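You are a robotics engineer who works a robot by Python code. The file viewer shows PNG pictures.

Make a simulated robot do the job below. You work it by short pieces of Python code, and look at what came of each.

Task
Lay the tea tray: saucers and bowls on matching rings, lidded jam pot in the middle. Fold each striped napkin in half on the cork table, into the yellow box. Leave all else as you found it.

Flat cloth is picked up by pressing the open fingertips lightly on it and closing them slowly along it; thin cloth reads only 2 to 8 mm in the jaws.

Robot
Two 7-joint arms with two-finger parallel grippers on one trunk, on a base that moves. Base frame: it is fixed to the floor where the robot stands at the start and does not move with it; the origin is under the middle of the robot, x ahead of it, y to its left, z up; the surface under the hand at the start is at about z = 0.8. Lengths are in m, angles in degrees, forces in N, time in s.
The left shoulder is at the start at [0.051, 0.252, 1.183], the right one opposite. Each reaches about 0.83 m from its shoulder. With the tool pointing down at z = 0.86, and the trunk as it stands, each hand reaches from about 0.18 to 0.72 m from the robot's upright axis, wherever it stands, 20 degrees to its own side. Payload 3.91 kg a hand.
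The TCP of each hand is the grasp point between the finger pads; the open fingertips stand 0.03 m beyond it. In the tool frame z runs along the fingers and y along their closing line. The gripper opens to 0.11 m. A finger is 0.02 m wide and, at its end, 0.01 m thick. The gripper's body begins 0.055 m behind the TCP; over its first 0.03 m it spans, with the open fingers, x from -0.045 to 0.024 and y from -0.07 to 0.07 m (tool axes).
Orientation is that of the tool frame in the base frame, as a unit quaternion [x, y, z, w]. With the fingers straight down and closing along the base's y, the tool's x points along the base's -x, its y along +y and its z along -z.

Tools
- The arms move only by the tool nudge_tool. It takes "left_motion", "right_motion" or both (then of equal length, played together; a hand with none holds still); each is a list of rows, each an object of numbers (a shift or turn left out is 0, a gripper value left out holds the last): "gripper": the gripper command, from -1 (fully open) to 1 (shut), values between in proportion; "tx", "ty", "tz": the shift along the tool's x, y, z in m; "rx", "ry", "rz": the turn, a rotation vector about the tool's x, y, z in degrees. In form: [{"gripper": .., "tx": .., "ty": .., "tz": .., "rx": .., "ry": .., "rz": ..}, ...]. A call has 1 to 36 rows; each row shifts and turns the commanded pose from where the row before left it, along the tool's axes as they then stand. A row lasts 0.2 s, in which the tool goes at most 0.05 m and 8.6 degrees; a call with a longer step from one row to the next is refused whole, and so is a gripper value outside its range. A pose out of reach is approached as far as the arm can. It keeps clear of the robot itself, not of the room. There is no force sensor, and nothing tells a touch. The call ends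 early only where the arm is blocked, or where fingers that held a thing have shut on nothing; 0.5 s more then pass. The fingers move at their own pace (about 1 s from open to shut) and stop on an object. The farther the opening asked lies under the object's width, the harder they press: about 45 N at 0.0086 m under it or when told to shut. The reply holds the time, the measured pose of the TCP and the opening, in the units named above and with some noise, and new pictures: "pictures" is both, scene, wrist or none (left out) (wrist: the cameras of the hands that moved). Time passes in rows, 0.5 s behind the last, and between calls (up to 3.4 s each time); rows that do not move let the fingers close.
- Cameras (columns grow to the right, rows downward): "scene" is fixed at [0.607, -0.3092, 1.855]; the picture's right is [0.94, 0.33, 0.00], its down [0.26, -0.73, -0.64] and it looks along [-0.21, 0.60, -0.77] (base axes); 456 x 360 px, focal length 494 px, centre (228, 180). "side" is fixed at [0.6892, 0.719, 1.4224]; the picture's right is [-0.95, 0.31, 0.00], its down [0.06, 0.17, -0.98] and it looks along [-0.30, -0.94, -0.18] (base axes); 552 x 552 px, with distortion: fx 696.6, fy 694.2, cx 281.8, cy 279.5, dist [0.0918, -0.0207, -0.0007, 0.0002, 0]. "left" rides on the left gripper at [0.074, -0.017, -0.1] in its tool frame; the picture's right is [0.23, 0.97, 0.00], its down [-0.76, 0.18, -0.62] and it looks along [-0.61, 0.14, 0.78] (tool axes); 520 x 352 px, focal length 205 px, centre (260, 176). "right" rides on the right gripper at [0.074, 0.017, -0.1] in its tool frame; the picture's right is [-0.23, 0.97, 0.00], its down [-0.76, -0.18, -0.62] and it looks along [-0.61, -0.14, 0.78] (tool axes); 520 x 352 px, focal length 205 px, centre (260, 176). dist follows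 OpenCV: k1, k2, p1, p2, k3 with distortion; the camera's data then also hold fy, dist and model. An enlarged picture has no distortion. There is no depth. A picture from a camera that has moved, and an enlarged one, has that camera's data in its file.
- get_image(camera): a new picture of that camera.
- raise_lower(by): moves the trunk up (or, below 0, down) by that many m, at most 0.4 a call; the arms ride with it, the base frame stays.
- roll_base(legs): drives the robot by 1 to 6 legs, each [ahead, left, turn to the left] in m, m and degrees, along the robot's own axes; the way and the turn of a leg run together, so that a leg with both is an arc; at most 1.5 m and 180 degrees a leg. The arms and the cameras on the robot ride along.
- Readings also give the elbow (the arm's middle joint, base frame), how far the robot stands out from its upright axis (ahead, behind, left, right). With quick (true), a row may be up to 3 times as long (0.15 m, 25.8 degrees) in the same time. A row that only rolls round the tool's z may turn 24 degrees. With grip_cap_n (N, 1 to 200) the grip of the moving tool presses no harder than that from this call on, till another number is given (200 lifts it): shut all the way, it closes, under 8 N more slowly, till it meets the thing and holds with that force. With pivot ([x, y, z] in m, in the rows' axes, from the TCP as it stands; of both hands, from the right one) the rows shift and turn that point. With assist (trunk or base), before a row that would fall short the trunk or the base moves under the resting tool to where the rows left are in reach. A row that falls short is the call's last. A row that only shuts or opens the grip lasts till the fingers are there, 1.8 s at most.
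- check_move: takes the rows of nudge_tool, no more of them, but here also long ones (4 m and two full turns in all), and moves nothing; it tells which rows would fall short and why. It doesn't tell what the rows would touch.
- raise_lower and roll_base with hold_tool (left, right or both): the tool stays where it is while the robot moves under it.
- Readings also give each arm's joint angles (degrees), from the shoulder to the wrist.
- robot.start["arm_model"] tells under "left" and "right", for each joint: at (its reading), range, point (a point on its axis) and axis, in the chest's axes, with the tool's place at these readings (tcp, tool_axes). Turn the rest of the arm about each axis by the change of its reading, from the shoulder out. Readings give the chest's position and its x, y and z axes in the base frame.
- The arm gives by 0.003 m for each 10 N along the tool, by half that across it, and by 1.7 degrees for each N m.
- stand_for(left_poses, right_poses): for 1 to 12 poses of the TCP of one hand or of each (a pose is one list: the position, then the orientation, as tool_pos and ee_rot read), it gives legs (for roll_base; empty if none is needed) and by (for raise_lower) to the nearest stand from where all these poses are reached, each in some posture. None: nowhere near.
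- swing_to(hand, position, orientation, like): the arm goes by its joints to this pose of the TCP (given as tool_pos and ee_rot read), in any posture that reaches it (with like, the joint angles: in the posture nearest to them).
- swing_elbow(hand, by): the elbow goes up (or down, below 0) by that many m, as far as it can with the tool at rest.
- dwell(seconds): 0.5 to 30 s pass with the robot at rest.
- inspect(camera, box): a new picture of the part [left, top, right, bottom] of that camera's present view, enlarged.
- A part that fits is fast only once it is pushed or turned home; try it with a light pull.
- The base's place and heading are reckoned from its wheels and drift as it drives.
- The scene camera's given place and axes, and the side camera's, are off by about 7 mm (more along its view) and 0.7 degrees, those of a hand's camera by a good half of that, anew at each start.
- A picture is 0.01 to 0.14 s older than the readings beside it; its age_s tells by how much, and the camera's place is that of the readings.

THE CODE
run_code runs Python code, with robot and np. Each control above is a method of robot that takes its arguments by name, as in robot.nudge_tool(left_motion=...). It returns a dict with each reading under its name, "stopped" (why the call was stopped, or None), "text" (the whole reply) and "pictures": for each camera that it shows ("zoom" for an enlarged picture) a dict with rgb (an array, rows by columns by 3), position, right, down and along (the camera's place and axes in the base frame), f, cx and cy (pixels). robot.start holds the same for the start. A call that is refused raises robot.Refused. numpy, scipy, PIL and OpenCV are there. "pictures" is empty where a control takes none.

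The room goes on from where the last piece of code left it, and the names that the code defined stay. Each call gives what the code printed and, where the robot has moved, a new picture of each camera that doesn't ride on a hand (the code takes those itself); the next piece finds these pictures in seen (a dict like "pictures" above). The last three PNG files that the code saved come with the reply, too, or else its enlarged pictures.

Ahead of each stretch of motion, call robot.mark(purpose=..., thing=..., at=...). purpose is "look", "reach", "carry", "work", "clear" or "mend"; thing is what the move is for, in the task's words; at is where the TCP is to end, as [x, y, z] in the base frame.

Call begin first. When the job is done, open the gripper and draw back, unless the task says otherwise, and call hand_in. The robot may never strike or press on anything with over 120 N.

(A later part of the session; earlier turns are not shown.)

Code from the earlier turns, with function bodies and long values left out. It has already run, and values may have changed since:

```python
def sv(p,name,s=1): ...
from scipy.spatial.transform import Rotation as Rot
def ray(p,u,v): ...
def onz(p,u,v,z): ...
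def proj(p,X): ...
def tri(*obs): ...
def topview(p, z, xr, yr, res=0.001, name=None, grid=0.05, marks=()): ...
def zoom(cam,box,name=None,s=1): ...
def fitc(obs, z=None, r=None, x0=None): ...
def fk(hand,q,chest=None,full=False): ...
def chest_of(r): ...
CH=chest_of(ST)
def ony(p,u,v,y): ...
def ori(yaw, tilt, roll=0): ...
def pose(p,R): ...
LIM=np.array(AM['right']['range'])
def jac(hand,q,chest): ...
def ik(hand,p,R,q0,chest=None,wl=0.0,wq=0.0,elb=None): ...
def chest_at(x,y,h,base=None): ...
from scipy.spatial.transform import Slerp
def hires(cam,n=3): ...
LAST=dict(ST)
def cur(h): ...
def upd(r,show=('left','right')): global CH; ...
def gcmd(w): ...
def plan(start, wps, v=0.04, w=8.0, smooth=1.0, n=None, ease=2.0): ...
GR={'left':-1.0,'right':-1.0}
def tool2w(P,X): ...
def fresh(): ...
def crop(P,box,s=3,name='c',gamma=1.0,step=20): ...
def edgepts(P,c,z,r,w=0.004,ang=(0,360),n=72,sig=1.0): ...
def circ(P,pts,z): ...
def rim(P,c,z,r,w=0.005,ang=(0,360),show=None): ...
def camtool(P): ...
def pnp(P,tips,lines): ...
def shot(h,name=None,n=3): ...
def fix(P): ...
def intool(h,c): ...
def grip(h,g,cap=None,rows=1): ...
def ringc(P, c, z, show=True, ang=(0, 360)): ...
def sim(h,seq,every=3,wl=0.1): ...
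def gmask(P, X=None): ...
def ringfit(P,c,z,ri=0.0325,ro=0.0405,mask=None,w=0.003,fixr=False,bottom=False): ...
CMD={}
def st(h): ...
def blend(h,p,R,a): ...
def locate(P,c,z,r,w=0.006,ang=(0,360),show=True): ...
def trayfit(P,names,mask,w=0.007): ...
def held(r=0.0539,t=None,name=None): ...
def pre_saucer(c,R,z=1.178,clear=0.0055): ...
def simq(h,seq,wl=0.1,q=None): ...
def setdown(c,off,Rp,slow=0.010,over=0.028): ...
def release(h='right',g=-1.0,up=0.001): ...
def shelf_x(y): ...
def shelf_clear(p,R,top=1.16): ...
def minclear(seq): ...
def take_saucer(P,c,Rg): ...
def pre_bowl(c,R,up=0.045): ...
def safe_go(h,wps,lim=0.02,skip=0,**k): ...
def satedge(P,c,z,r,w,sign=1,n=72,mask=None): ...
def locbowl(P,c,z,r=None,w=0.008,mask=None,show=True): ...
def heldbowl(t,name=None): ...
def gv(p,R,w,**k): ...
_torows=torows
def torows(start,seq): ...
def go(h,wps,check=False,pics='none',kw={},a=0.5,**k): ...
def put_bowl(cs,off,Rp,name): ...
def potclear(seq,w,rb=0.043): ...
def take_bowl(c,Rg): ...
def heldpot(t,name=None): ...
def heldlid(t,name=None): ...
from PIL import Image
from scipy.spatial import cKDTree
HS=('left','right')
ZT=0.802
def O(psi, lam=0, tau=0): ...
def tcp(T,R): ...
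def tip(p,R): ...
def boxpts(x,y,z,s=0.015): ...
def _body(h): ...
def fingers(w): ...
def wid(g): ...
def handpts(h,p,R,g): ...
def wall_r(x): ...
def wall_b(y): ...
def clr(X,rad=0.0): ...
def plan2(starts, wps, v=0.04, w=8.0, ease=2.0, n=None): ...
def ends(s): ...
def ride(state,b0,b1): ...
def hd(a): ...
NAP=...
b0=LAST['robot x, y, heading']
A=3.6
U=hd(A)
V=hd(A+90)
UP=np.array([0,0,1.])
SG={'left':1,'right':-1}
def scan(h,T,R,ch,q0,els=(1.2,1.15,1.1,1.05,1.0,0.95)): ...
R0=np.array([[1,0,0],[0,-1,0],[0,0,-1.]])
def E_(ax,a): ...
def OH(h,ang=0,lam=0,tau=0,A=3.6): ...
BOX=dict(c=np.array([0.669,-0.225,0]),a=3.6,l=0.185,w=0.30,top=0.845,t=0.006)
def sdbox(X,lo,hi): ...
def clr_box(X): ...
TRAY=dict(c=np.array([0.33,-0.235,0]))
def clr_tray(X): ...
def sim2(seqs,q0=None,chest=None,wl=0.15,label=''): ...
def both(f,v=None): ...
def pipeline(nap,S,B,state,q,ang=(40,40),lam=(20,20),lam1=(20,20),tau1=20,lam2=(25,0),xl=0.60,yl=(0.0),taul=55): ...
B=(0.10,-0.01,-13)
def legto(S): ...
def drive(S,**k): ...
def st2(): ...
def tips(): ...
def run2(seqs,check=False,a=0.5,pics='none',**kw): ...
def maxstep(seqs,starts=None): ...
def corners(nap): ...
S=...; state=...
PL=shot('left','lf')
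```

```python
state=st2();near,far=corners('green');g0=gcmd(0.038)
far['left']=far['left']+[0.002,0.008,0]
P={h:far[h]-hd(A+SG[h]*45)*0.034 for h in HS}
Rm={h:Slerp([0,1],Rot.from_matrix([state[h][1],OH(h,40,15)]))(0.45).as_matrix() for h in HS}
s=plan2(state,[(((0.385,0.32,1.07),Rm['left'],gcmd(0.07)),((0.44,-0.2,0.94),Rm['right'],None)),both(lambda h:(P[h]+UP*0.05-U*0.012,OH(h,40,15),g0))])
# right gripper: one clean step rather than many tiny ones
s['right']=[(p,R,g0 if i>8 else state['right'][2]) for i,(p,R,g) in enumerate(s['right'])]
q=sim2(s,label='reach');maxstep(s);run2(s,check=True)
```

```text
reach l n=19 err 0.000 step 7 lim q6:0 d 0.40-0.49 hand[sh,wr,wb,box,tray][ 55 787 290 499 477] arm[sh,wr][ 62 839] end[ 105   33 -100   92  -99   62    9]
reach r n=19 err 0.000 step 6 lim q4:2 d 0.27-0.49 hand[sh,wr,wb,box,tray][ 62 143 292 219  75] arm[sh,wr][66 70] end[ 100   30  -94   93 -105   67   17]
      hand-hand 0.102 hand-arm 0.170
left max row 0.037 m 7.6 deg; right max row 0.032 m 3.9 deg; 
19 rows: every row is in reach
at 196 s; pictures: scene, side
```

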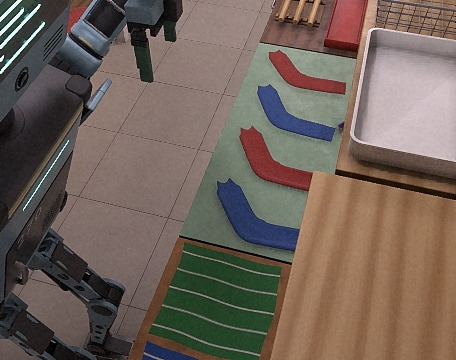

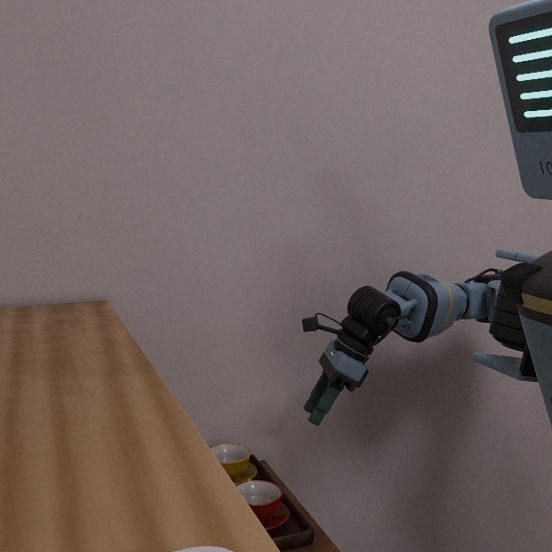

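```python
robot.mark(purpose='reach',thing='green striped napkin',at=[float(x) for x in s['right'][-1][0]])
r=run2(s,grip_cap_n=30)
PL=shot('left','lf');PR=shot('right','rt')
def top2(PL,PR,xr,yr,z=0.803,res=0.0005,name='tv',marks=()):
    a=topview(PL,z,xr,yr,res,None,marks=marks);b=topview(PR,z,xr,yr,res,None,marks=marks)
    im=Image.new('RGB',(a.width*2+10,a.height));im.paste(a,(0,0));im.paste(b,(a.width+10,0));im.save(name+'.png')
top2(PL,PR,(0.25,0.62),(0.0,0.36),marks=NAP['green'])
```

```text
t=200.2 stopped=None base=[-0.0451, 0.1128, 5.0] chest=[-0.009, 0.1176, 1.1912]
 left p=[0.493  0.2897 0.8839] tilt=14.8 yaw=-46.5 open=0.0379 elbow=[0.28, 0.5281, 1.2149] q=[ 121   28 -124   92  -85   46   10]
 right p=[0.5047 0.0686 0.8839] tilt=15.0 yaw=53.5 open=0.0379 elbow=[0.349, -0.2348, 1.1672] q=[ 110   28 -108   92  -97   57   19]
   left rows 19 err mm [-0.5 -0.4 -0.9] rot [ 0.03  0.23 -0.08] tip [0.4989 0.2833 0.851 ]
   right rows 19 err mm [ 0.4 -0.  -0.9] rot [ 0.1   0.12 -0.09] tip [0.5099 0.0757 0.8511]
at 200 s; pictures: scene, side, lf.png, rt.png, tv.png
```

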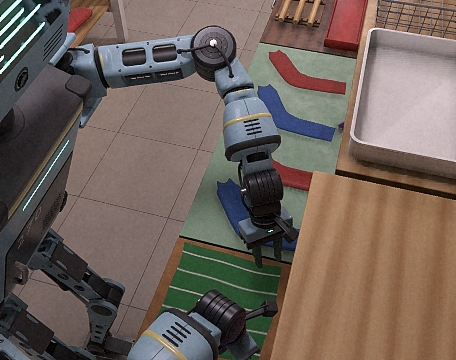

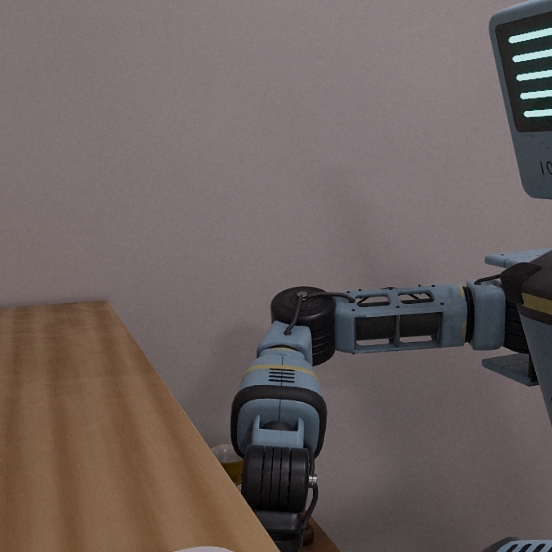

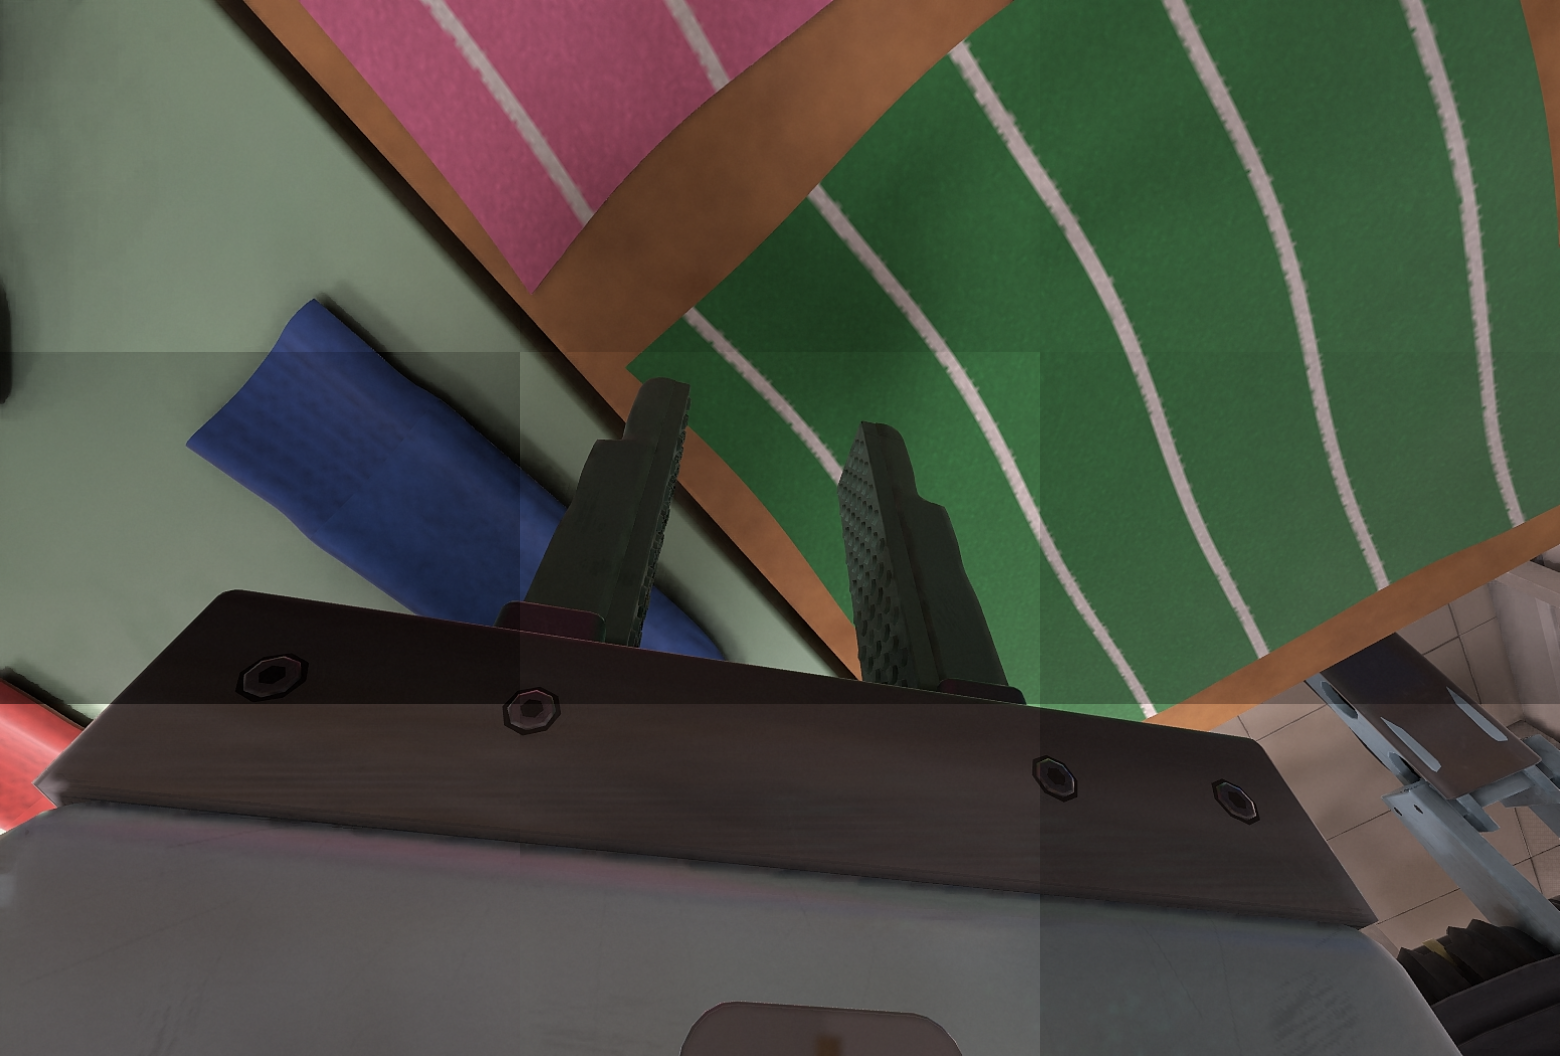

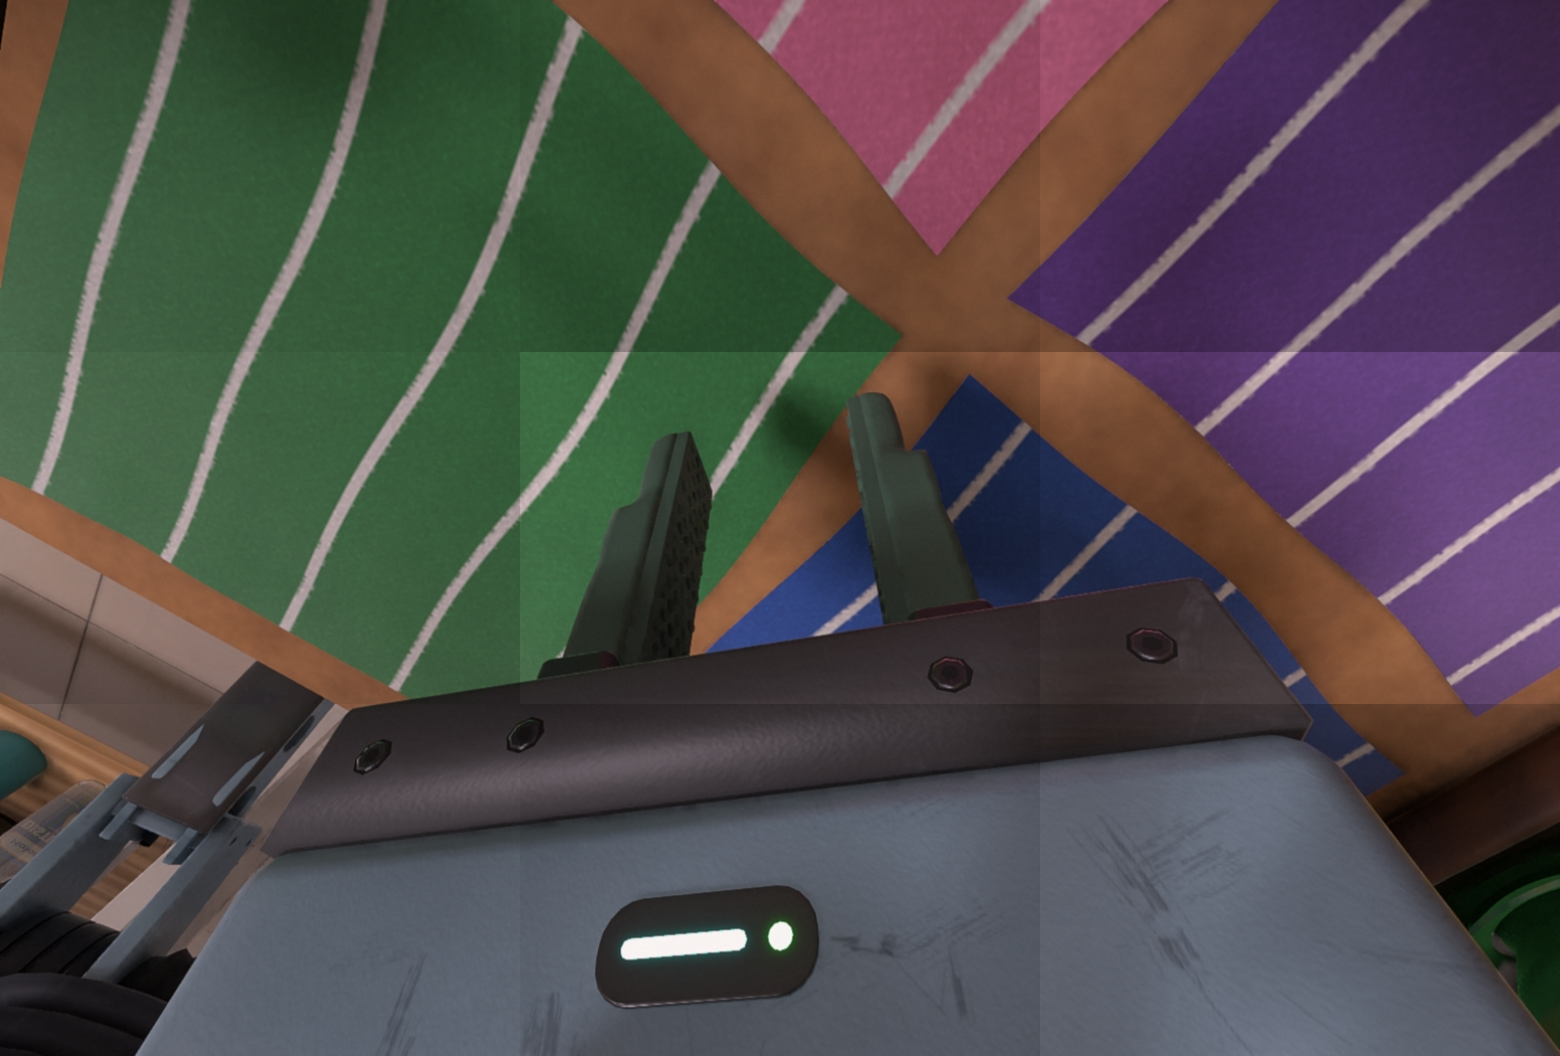

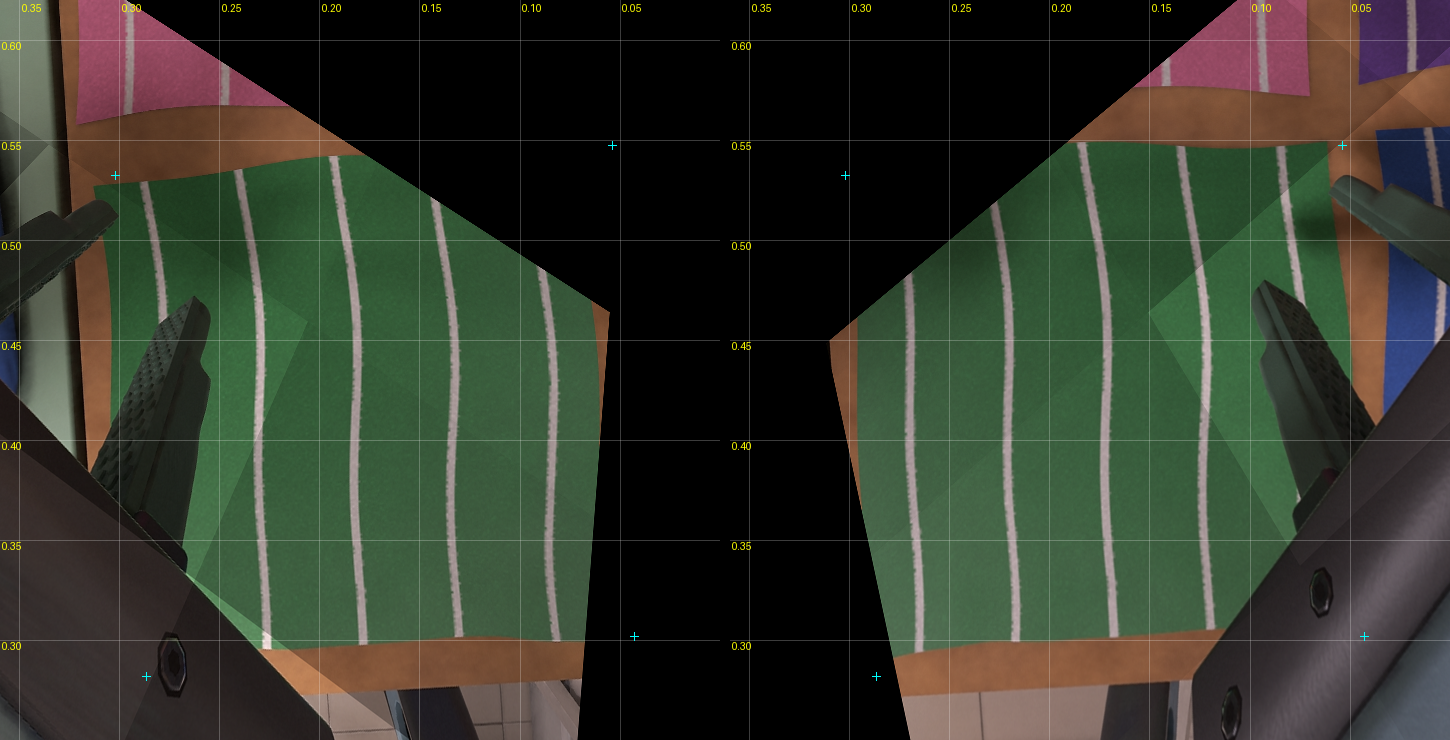

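```python
far={'left':onz(PL,626,368,0.802),'right':onz(PR,903,335,0.803)};print(far)
near={'left':np.array([0.2815,0.298,ZT]),'right':np.array([0.304,0.045,ZT])}
RP={h:OH(h,40,15) for h in HS}
def flat(v): v=np.array([v[0],v[1],0.]);return v/np.linalg.norm(v)
P={h:far[h]-hd(A+SG[h]*45)*0.035+flat(RP[h][:,0])*0.004 for h in HS}
for h in HS:P[h][2]=0.8045
s=plan2(st2(),[both(lambda h:(P[h]+UP*0.012,RP[h]),0.02),both(lambda h:(P[h],RP[h]),0.006)])
r=run2(s,a=0.0)
PL=shot('left','lf');PR=shot('right','rt')
```

```text
{'left': array([0.527 , 0.3137, 0.802 ]), 'right': array([0.5497, 0.0617, 0.803 ])}
t=201.8 stopped=None base=[-0.0451, 0.1129, 5.0] chest=[-0.0088, 0.1178, 1.1908]
 left p=[0.5009 0.2911 0.8377] tilt=14.8 yaw=-46.6 open=0.0379 elbow=[0.287, 0.518, 1.184] q=[ 115   25 -124   86  -87   43    8]
 right p=[0.5214 0.0812 0.8368] tilt=15.0 yaw=53.5 open=0.0379 elbow=[0.3528, -0.2088, 1.136] q=[ 105   23 -108   83  -98   54   15]
   left rows 7 err mm [0.4 0.2 0.4] rot [ 0.05  0.22 -0.18] tip [0.5068 0.2847 0.8048]
   right rows 7 err mm [ 0.8  0.2 -0.5] rot [ 0.1   0.12 -0.09] tip [0.5266 0.0883 0.804 ]
at 202 s; pictures: scene, side, lf.png, rt.png
```

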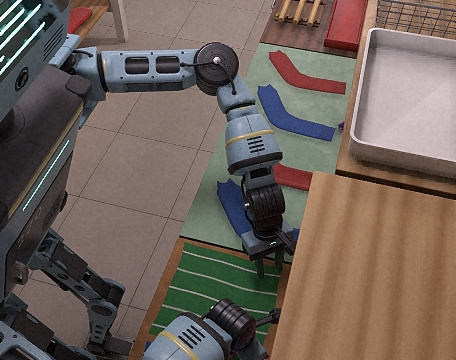

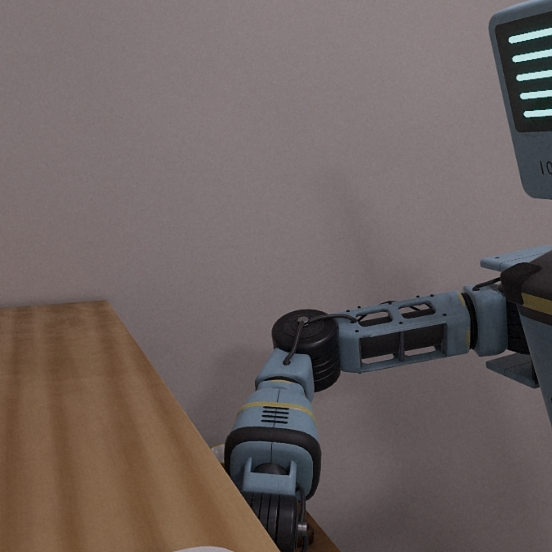

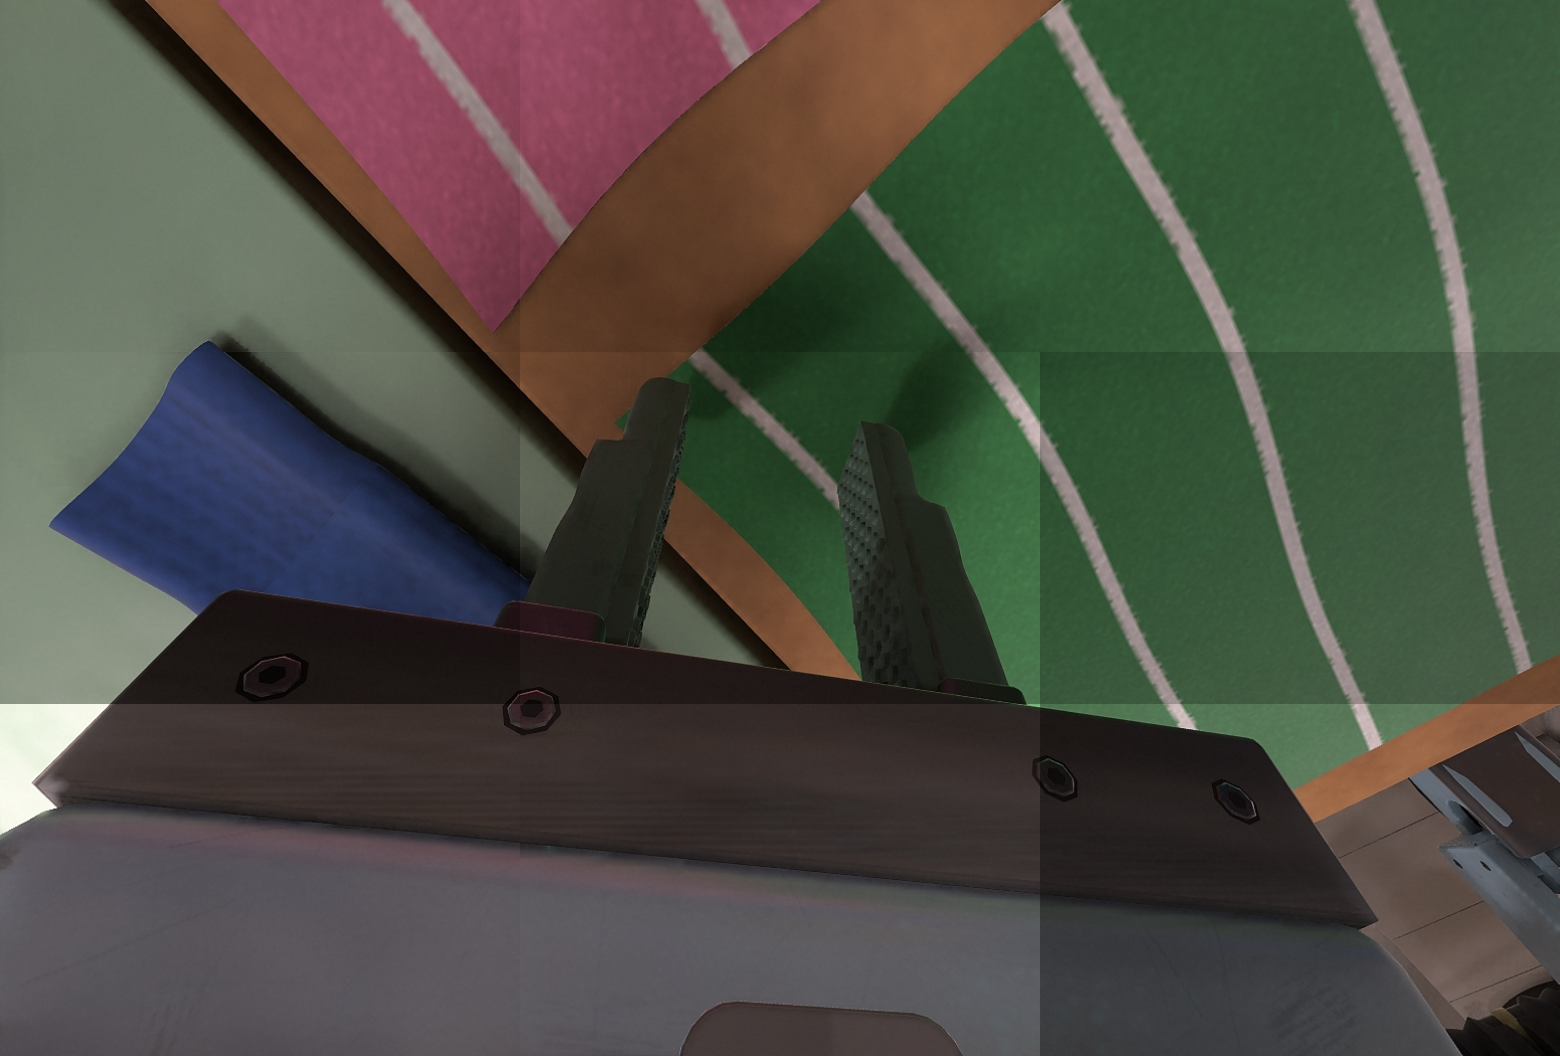

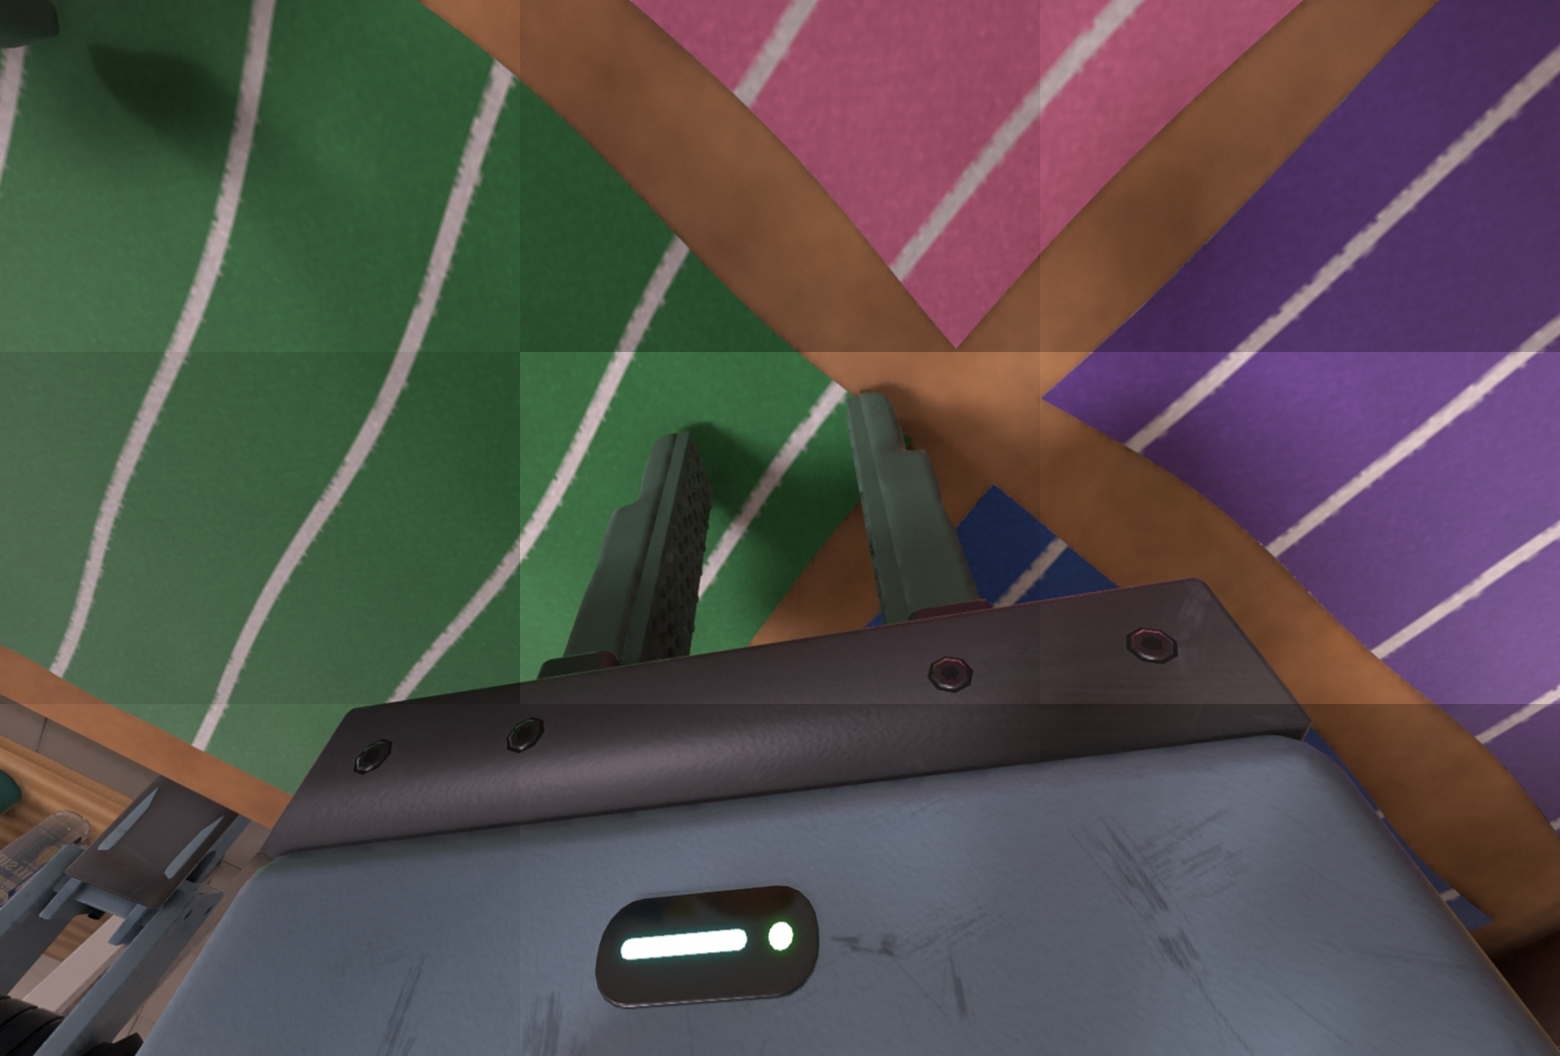

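```python
for h in HS:P[h][2]=0.8025
s=plan2(st2(),[both(lambda h:(P[h],RP[h]),0.006)],ease=0,n=1)
r=run2(s,a=0.0)
zoom('left',[190,100,330,195],'z1',2);zoom('right',[195,100,335,195],'z2',2)
```

```text
t=202.3 stopped=None base=[-0.0451, 0.1129, 5.0] chest=[-0.0088, 0.1178, 1.1908]
 left p=[0.5009 0.2912 0.8356] tilt=14.8 yaw=-46.6 open=0.0379 elbow=[0.2878, 0.517, 1.1821] q=[ 115   25 -124   86  -87   43    8]
 right p=[0.5214 0.081  0.8357] tilt=15.0 yaw=53.5 open=0.0379 elbow=[0.353, -0.2092, 1.1352] q=[ 105   23 -108   83  -98   54   15]
   left rows 1 err mm [0.4 0.3 0.3] rot [ 0.05  0.22 -0.18] tip [0.5068 0.2848 0.8027]
   right rows 1 err mm [ 0.8 -0.   0.4] rot [ 0.1   0.12 -0.09] tip [0.5266 0.0881 0.8029]
at 202 s; pictures: scene, side, z1.png, z2.png
```

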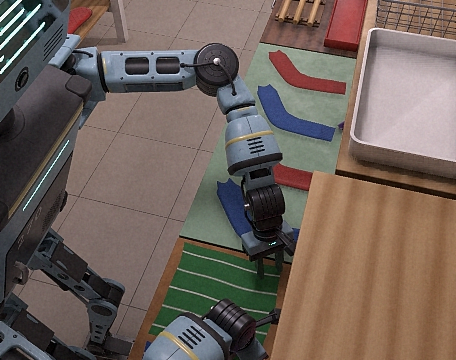

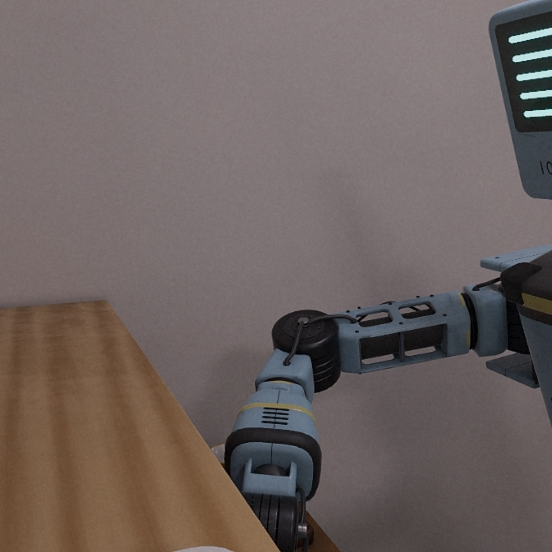

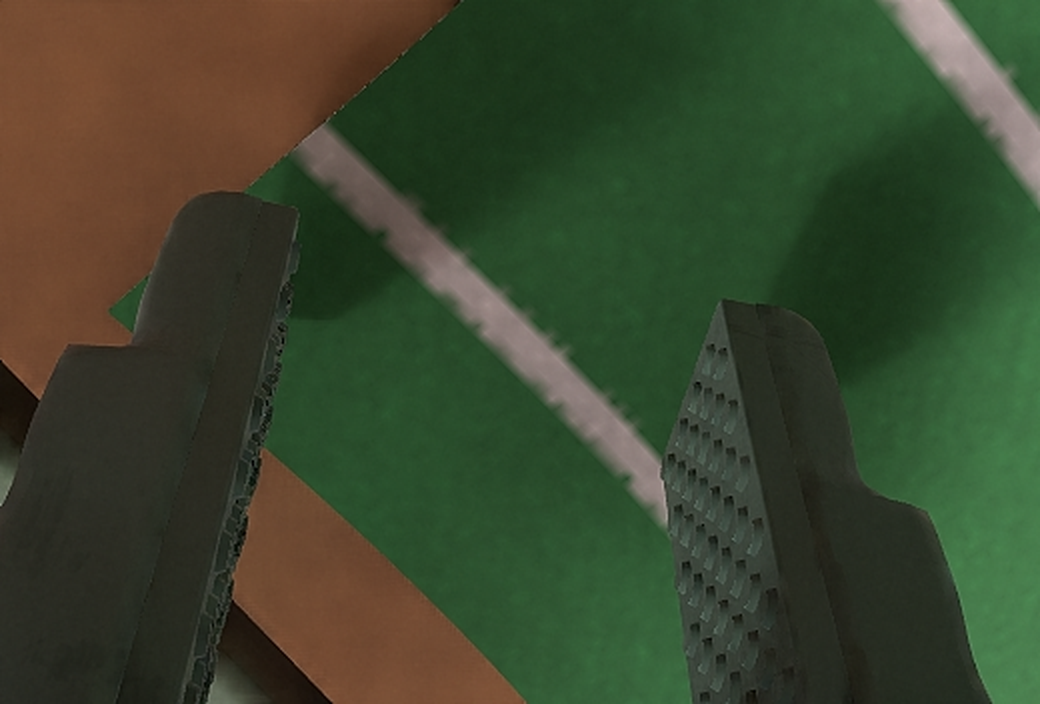

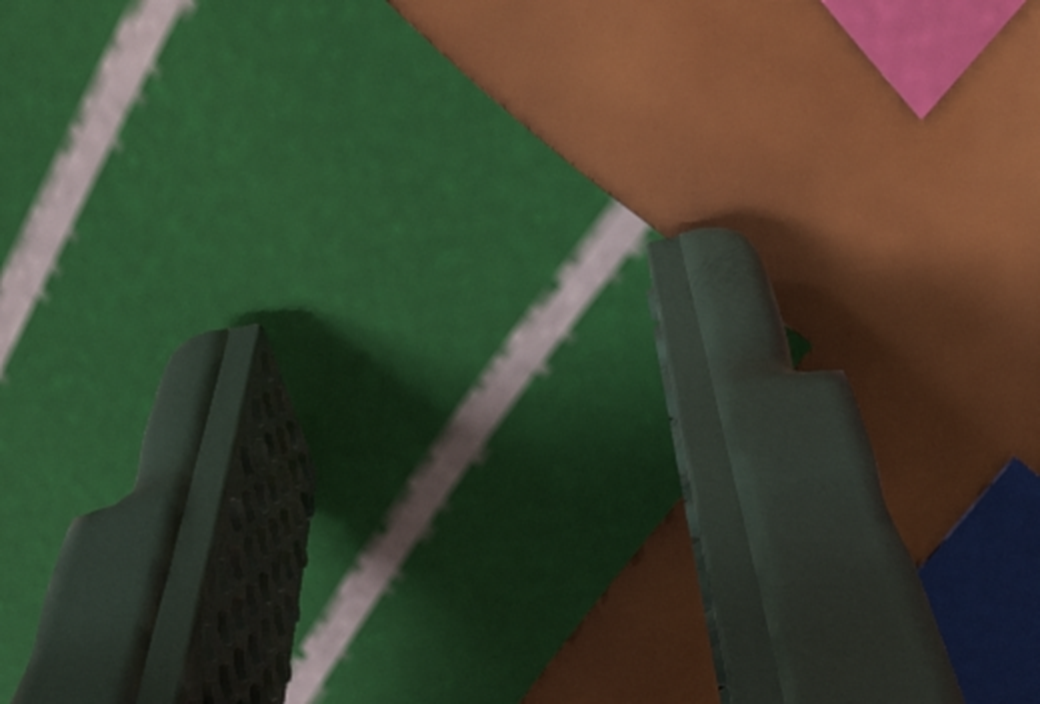

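```python
P['left'][2]=0.7995;P['right'][2]=0.8012
s=plan2(st2(),[both(lambda h:(P[h],RP[h]),0.006)],ease=0,n=1)
r=run2(s,a=0.0)
zoom('left',[190,100,330,195],'z1',2)
```

```text
t=202.8 stopped=None base=[-0.0451, 0.1128, 5.0] chest=[-0.009, 0.1177, 1.1908]
 left p=[0.5008 0.2913 0.8328] tilt=14.8 yaw=-46.5 open=0.0379 elbow=[0.288, 0.5159, 1.1801] q=[ 114   25 -124   86  -87   42    8]
 right p=[0.5214 0.081  0.8354] tilt=15.0 yaw=53.5 open=0.0379 elbow=[0.353, -0.2092, 1.1352] q=[ 105   23 -108   83  -98   54   15]
   left rows 1 err mm [0.3 0.4 0.5] rot [ 0.14  0.18 -0.06] tip [0.5068 0.285  0.7999]
   right rows 1 err mm [ 0.8 -0.   1.4] rot [ 0.1   0.12 -0.09] tip [0.5266 0.0881 0.8026]
at 203 s; pictures: scene, side, z1.png
```

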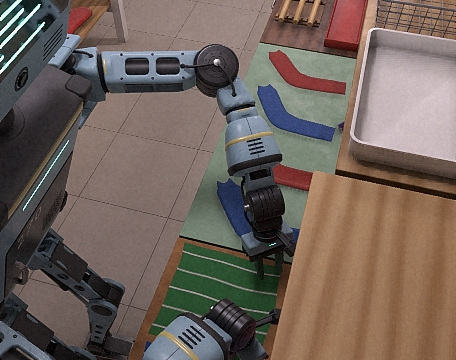

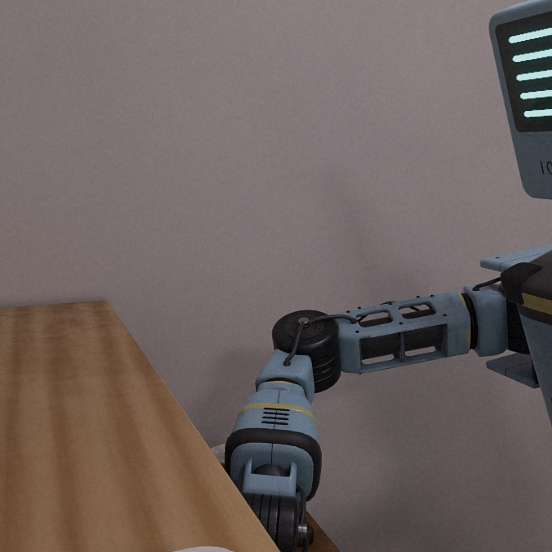

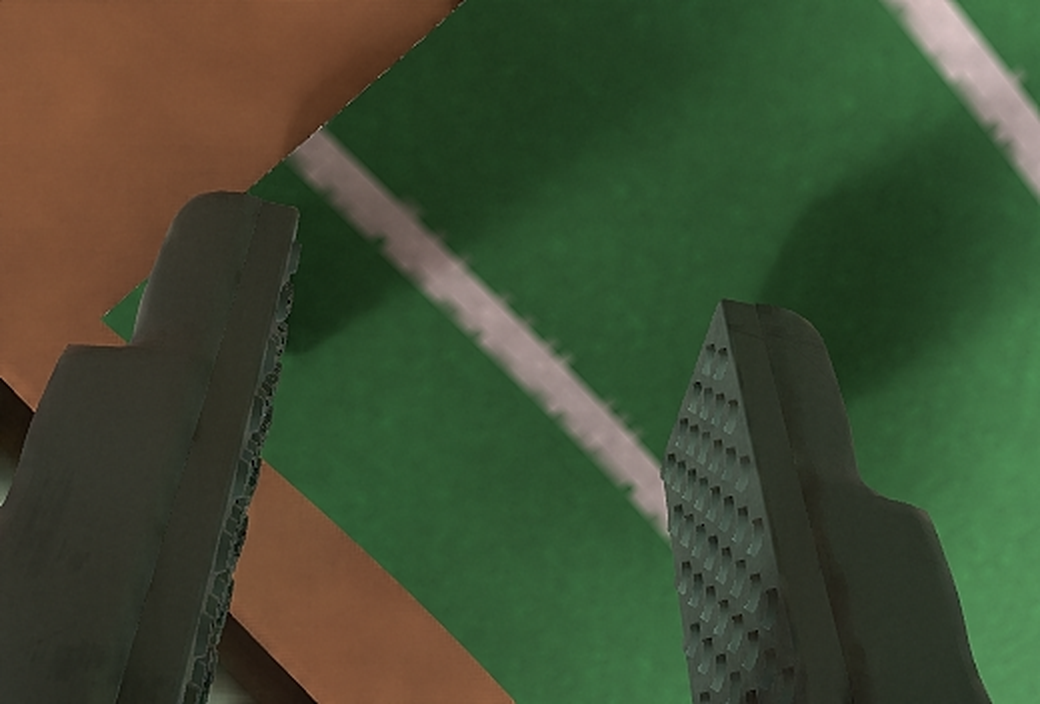

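```python
P['left'][2]=0.797
s=plan2(st2(),[both(lambda h:(P[h],RP[h]),0.006)],ease=0,n=1)
r=run2(s,a=0.0)
zoom('left',[190,100,330,195],'z1',2)
```

```text
t=203.3 stopped=None base=[-0.0451, 0.1129, 5.0] chest=[-0.0091, 0.1177, 1.1908]
 left p=[0.5007 0.2911 0.8311] tilt=14.9 yaw=-46.5 open=0.0379 elbow=[0.2881, 0.516, 1.1789] q=[ 114   25 -124   86  -87   42    8]
 right p=[0.5213 0.081  0.8353] tilt=15.0 yaw=53.5 open=0.0379 elbow=[0.3529, -0.2079, 1.135] q=[ 105   23 -108   83  -98   54   15]
   left rows 1 err mm [0.2 0.2 1.3] rot [ 0.09  0.08 -0.06] tip [0.5067 0.2848 0.7982]
   right rows 1 err mm [ 0.7 -0.   1.3] rot [ 0.1   0.12 -0.09] tip [0.5265 0.0881 0.8025]
at 203 s; pictures: scene, side, z1.png
```

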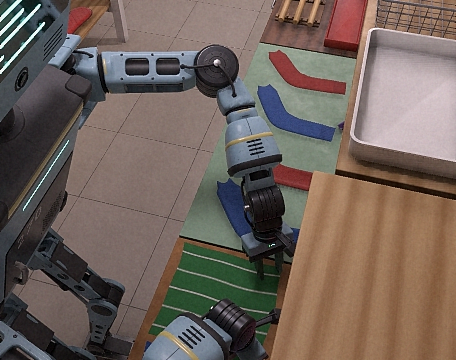

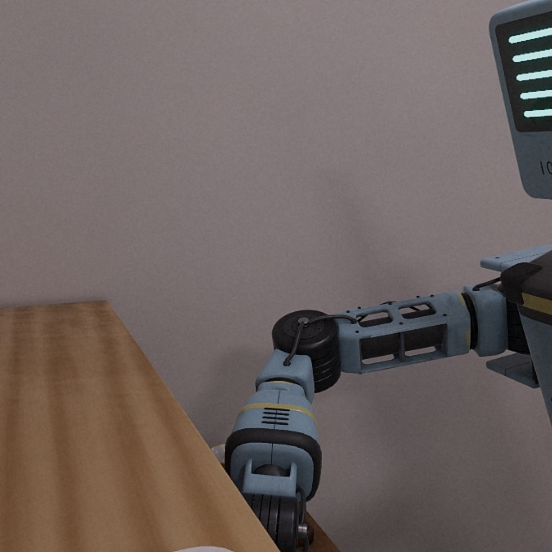

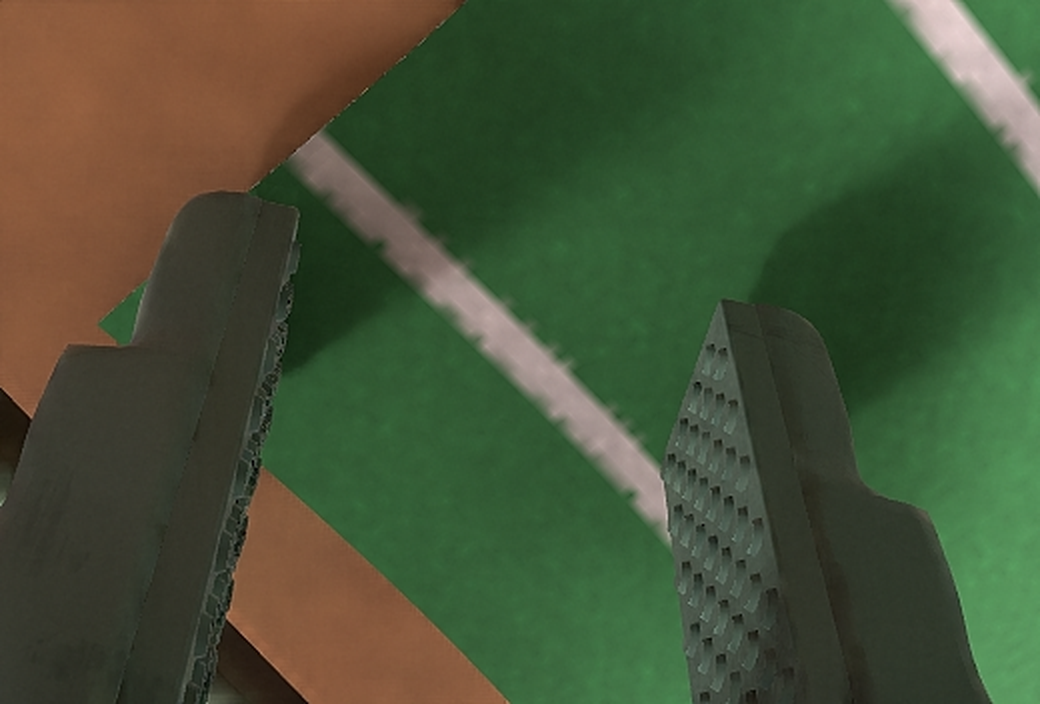

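```python
def pinch(out,w0,wend=0.004,step=0.005,dz=None,frac=0.5,check=False):
    s0=st2();n=int(np.ceil((w0-wend)/step));seqs={}
    for h in HS:
        p,R,g=s0[h];L=[]
        for i in range(1,n+1):
            w=w0+(wend-w0)*i/n
            L.append((p-out[h]*(w0-w)*frac+UP*(0 if dz is None else dz[h]),R,gcmd(w) if i<n else 1.0))
        L+= [L[-1]]*2;seqs[h]=L
    return run2(seqs,a=0.0,check=check)
OUT={h:hd(A+SG[h]*40) for h in HS}
robot.mark(purpose='work',thing='green striped napkin',at=[float(x) for x in st('right')[0]-OUT['right']*0.017])
r=pinch(OUT,0.038,dz={'left':-0.0006,'right':0})
PL=shot('left','lf');PR=shot('right','rt')
```

```text
t=205.5 stopped=None base=[-0.0451, 0.1129, 5.0] chest=[-0.0093, 0.1177, 1.1911]
 left p=[0.4897 0.28   0.8309] tilt=14.8 yaw=-46.5 open=0.0019 elbow=[0.291, 0.511, 1.1859] q=[ 115   24 -126   88  -89   41   13]
 right p=[0.5078 0.0901 0.8351] tilt=15.3 yaw=53.3 open=0.0000 elbow=[0.3549, -0.205, 1.139] q=[ 106   22 -110   86 -100   53   20]
   left rows 9 err mm [1.5 0.8 1.7] rot [ 0.37 -0.17 -0.11] tip [0.4959 0.2738 0.798 ]
   right rows 9 err mm [ 0.9 -1.   1.1] rot [ 0.16 -0.22 -0.27] tip [0.5132 0.0973 0.8023]
at 206 s; pictures: scene, side, lf.png, rt.png
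```

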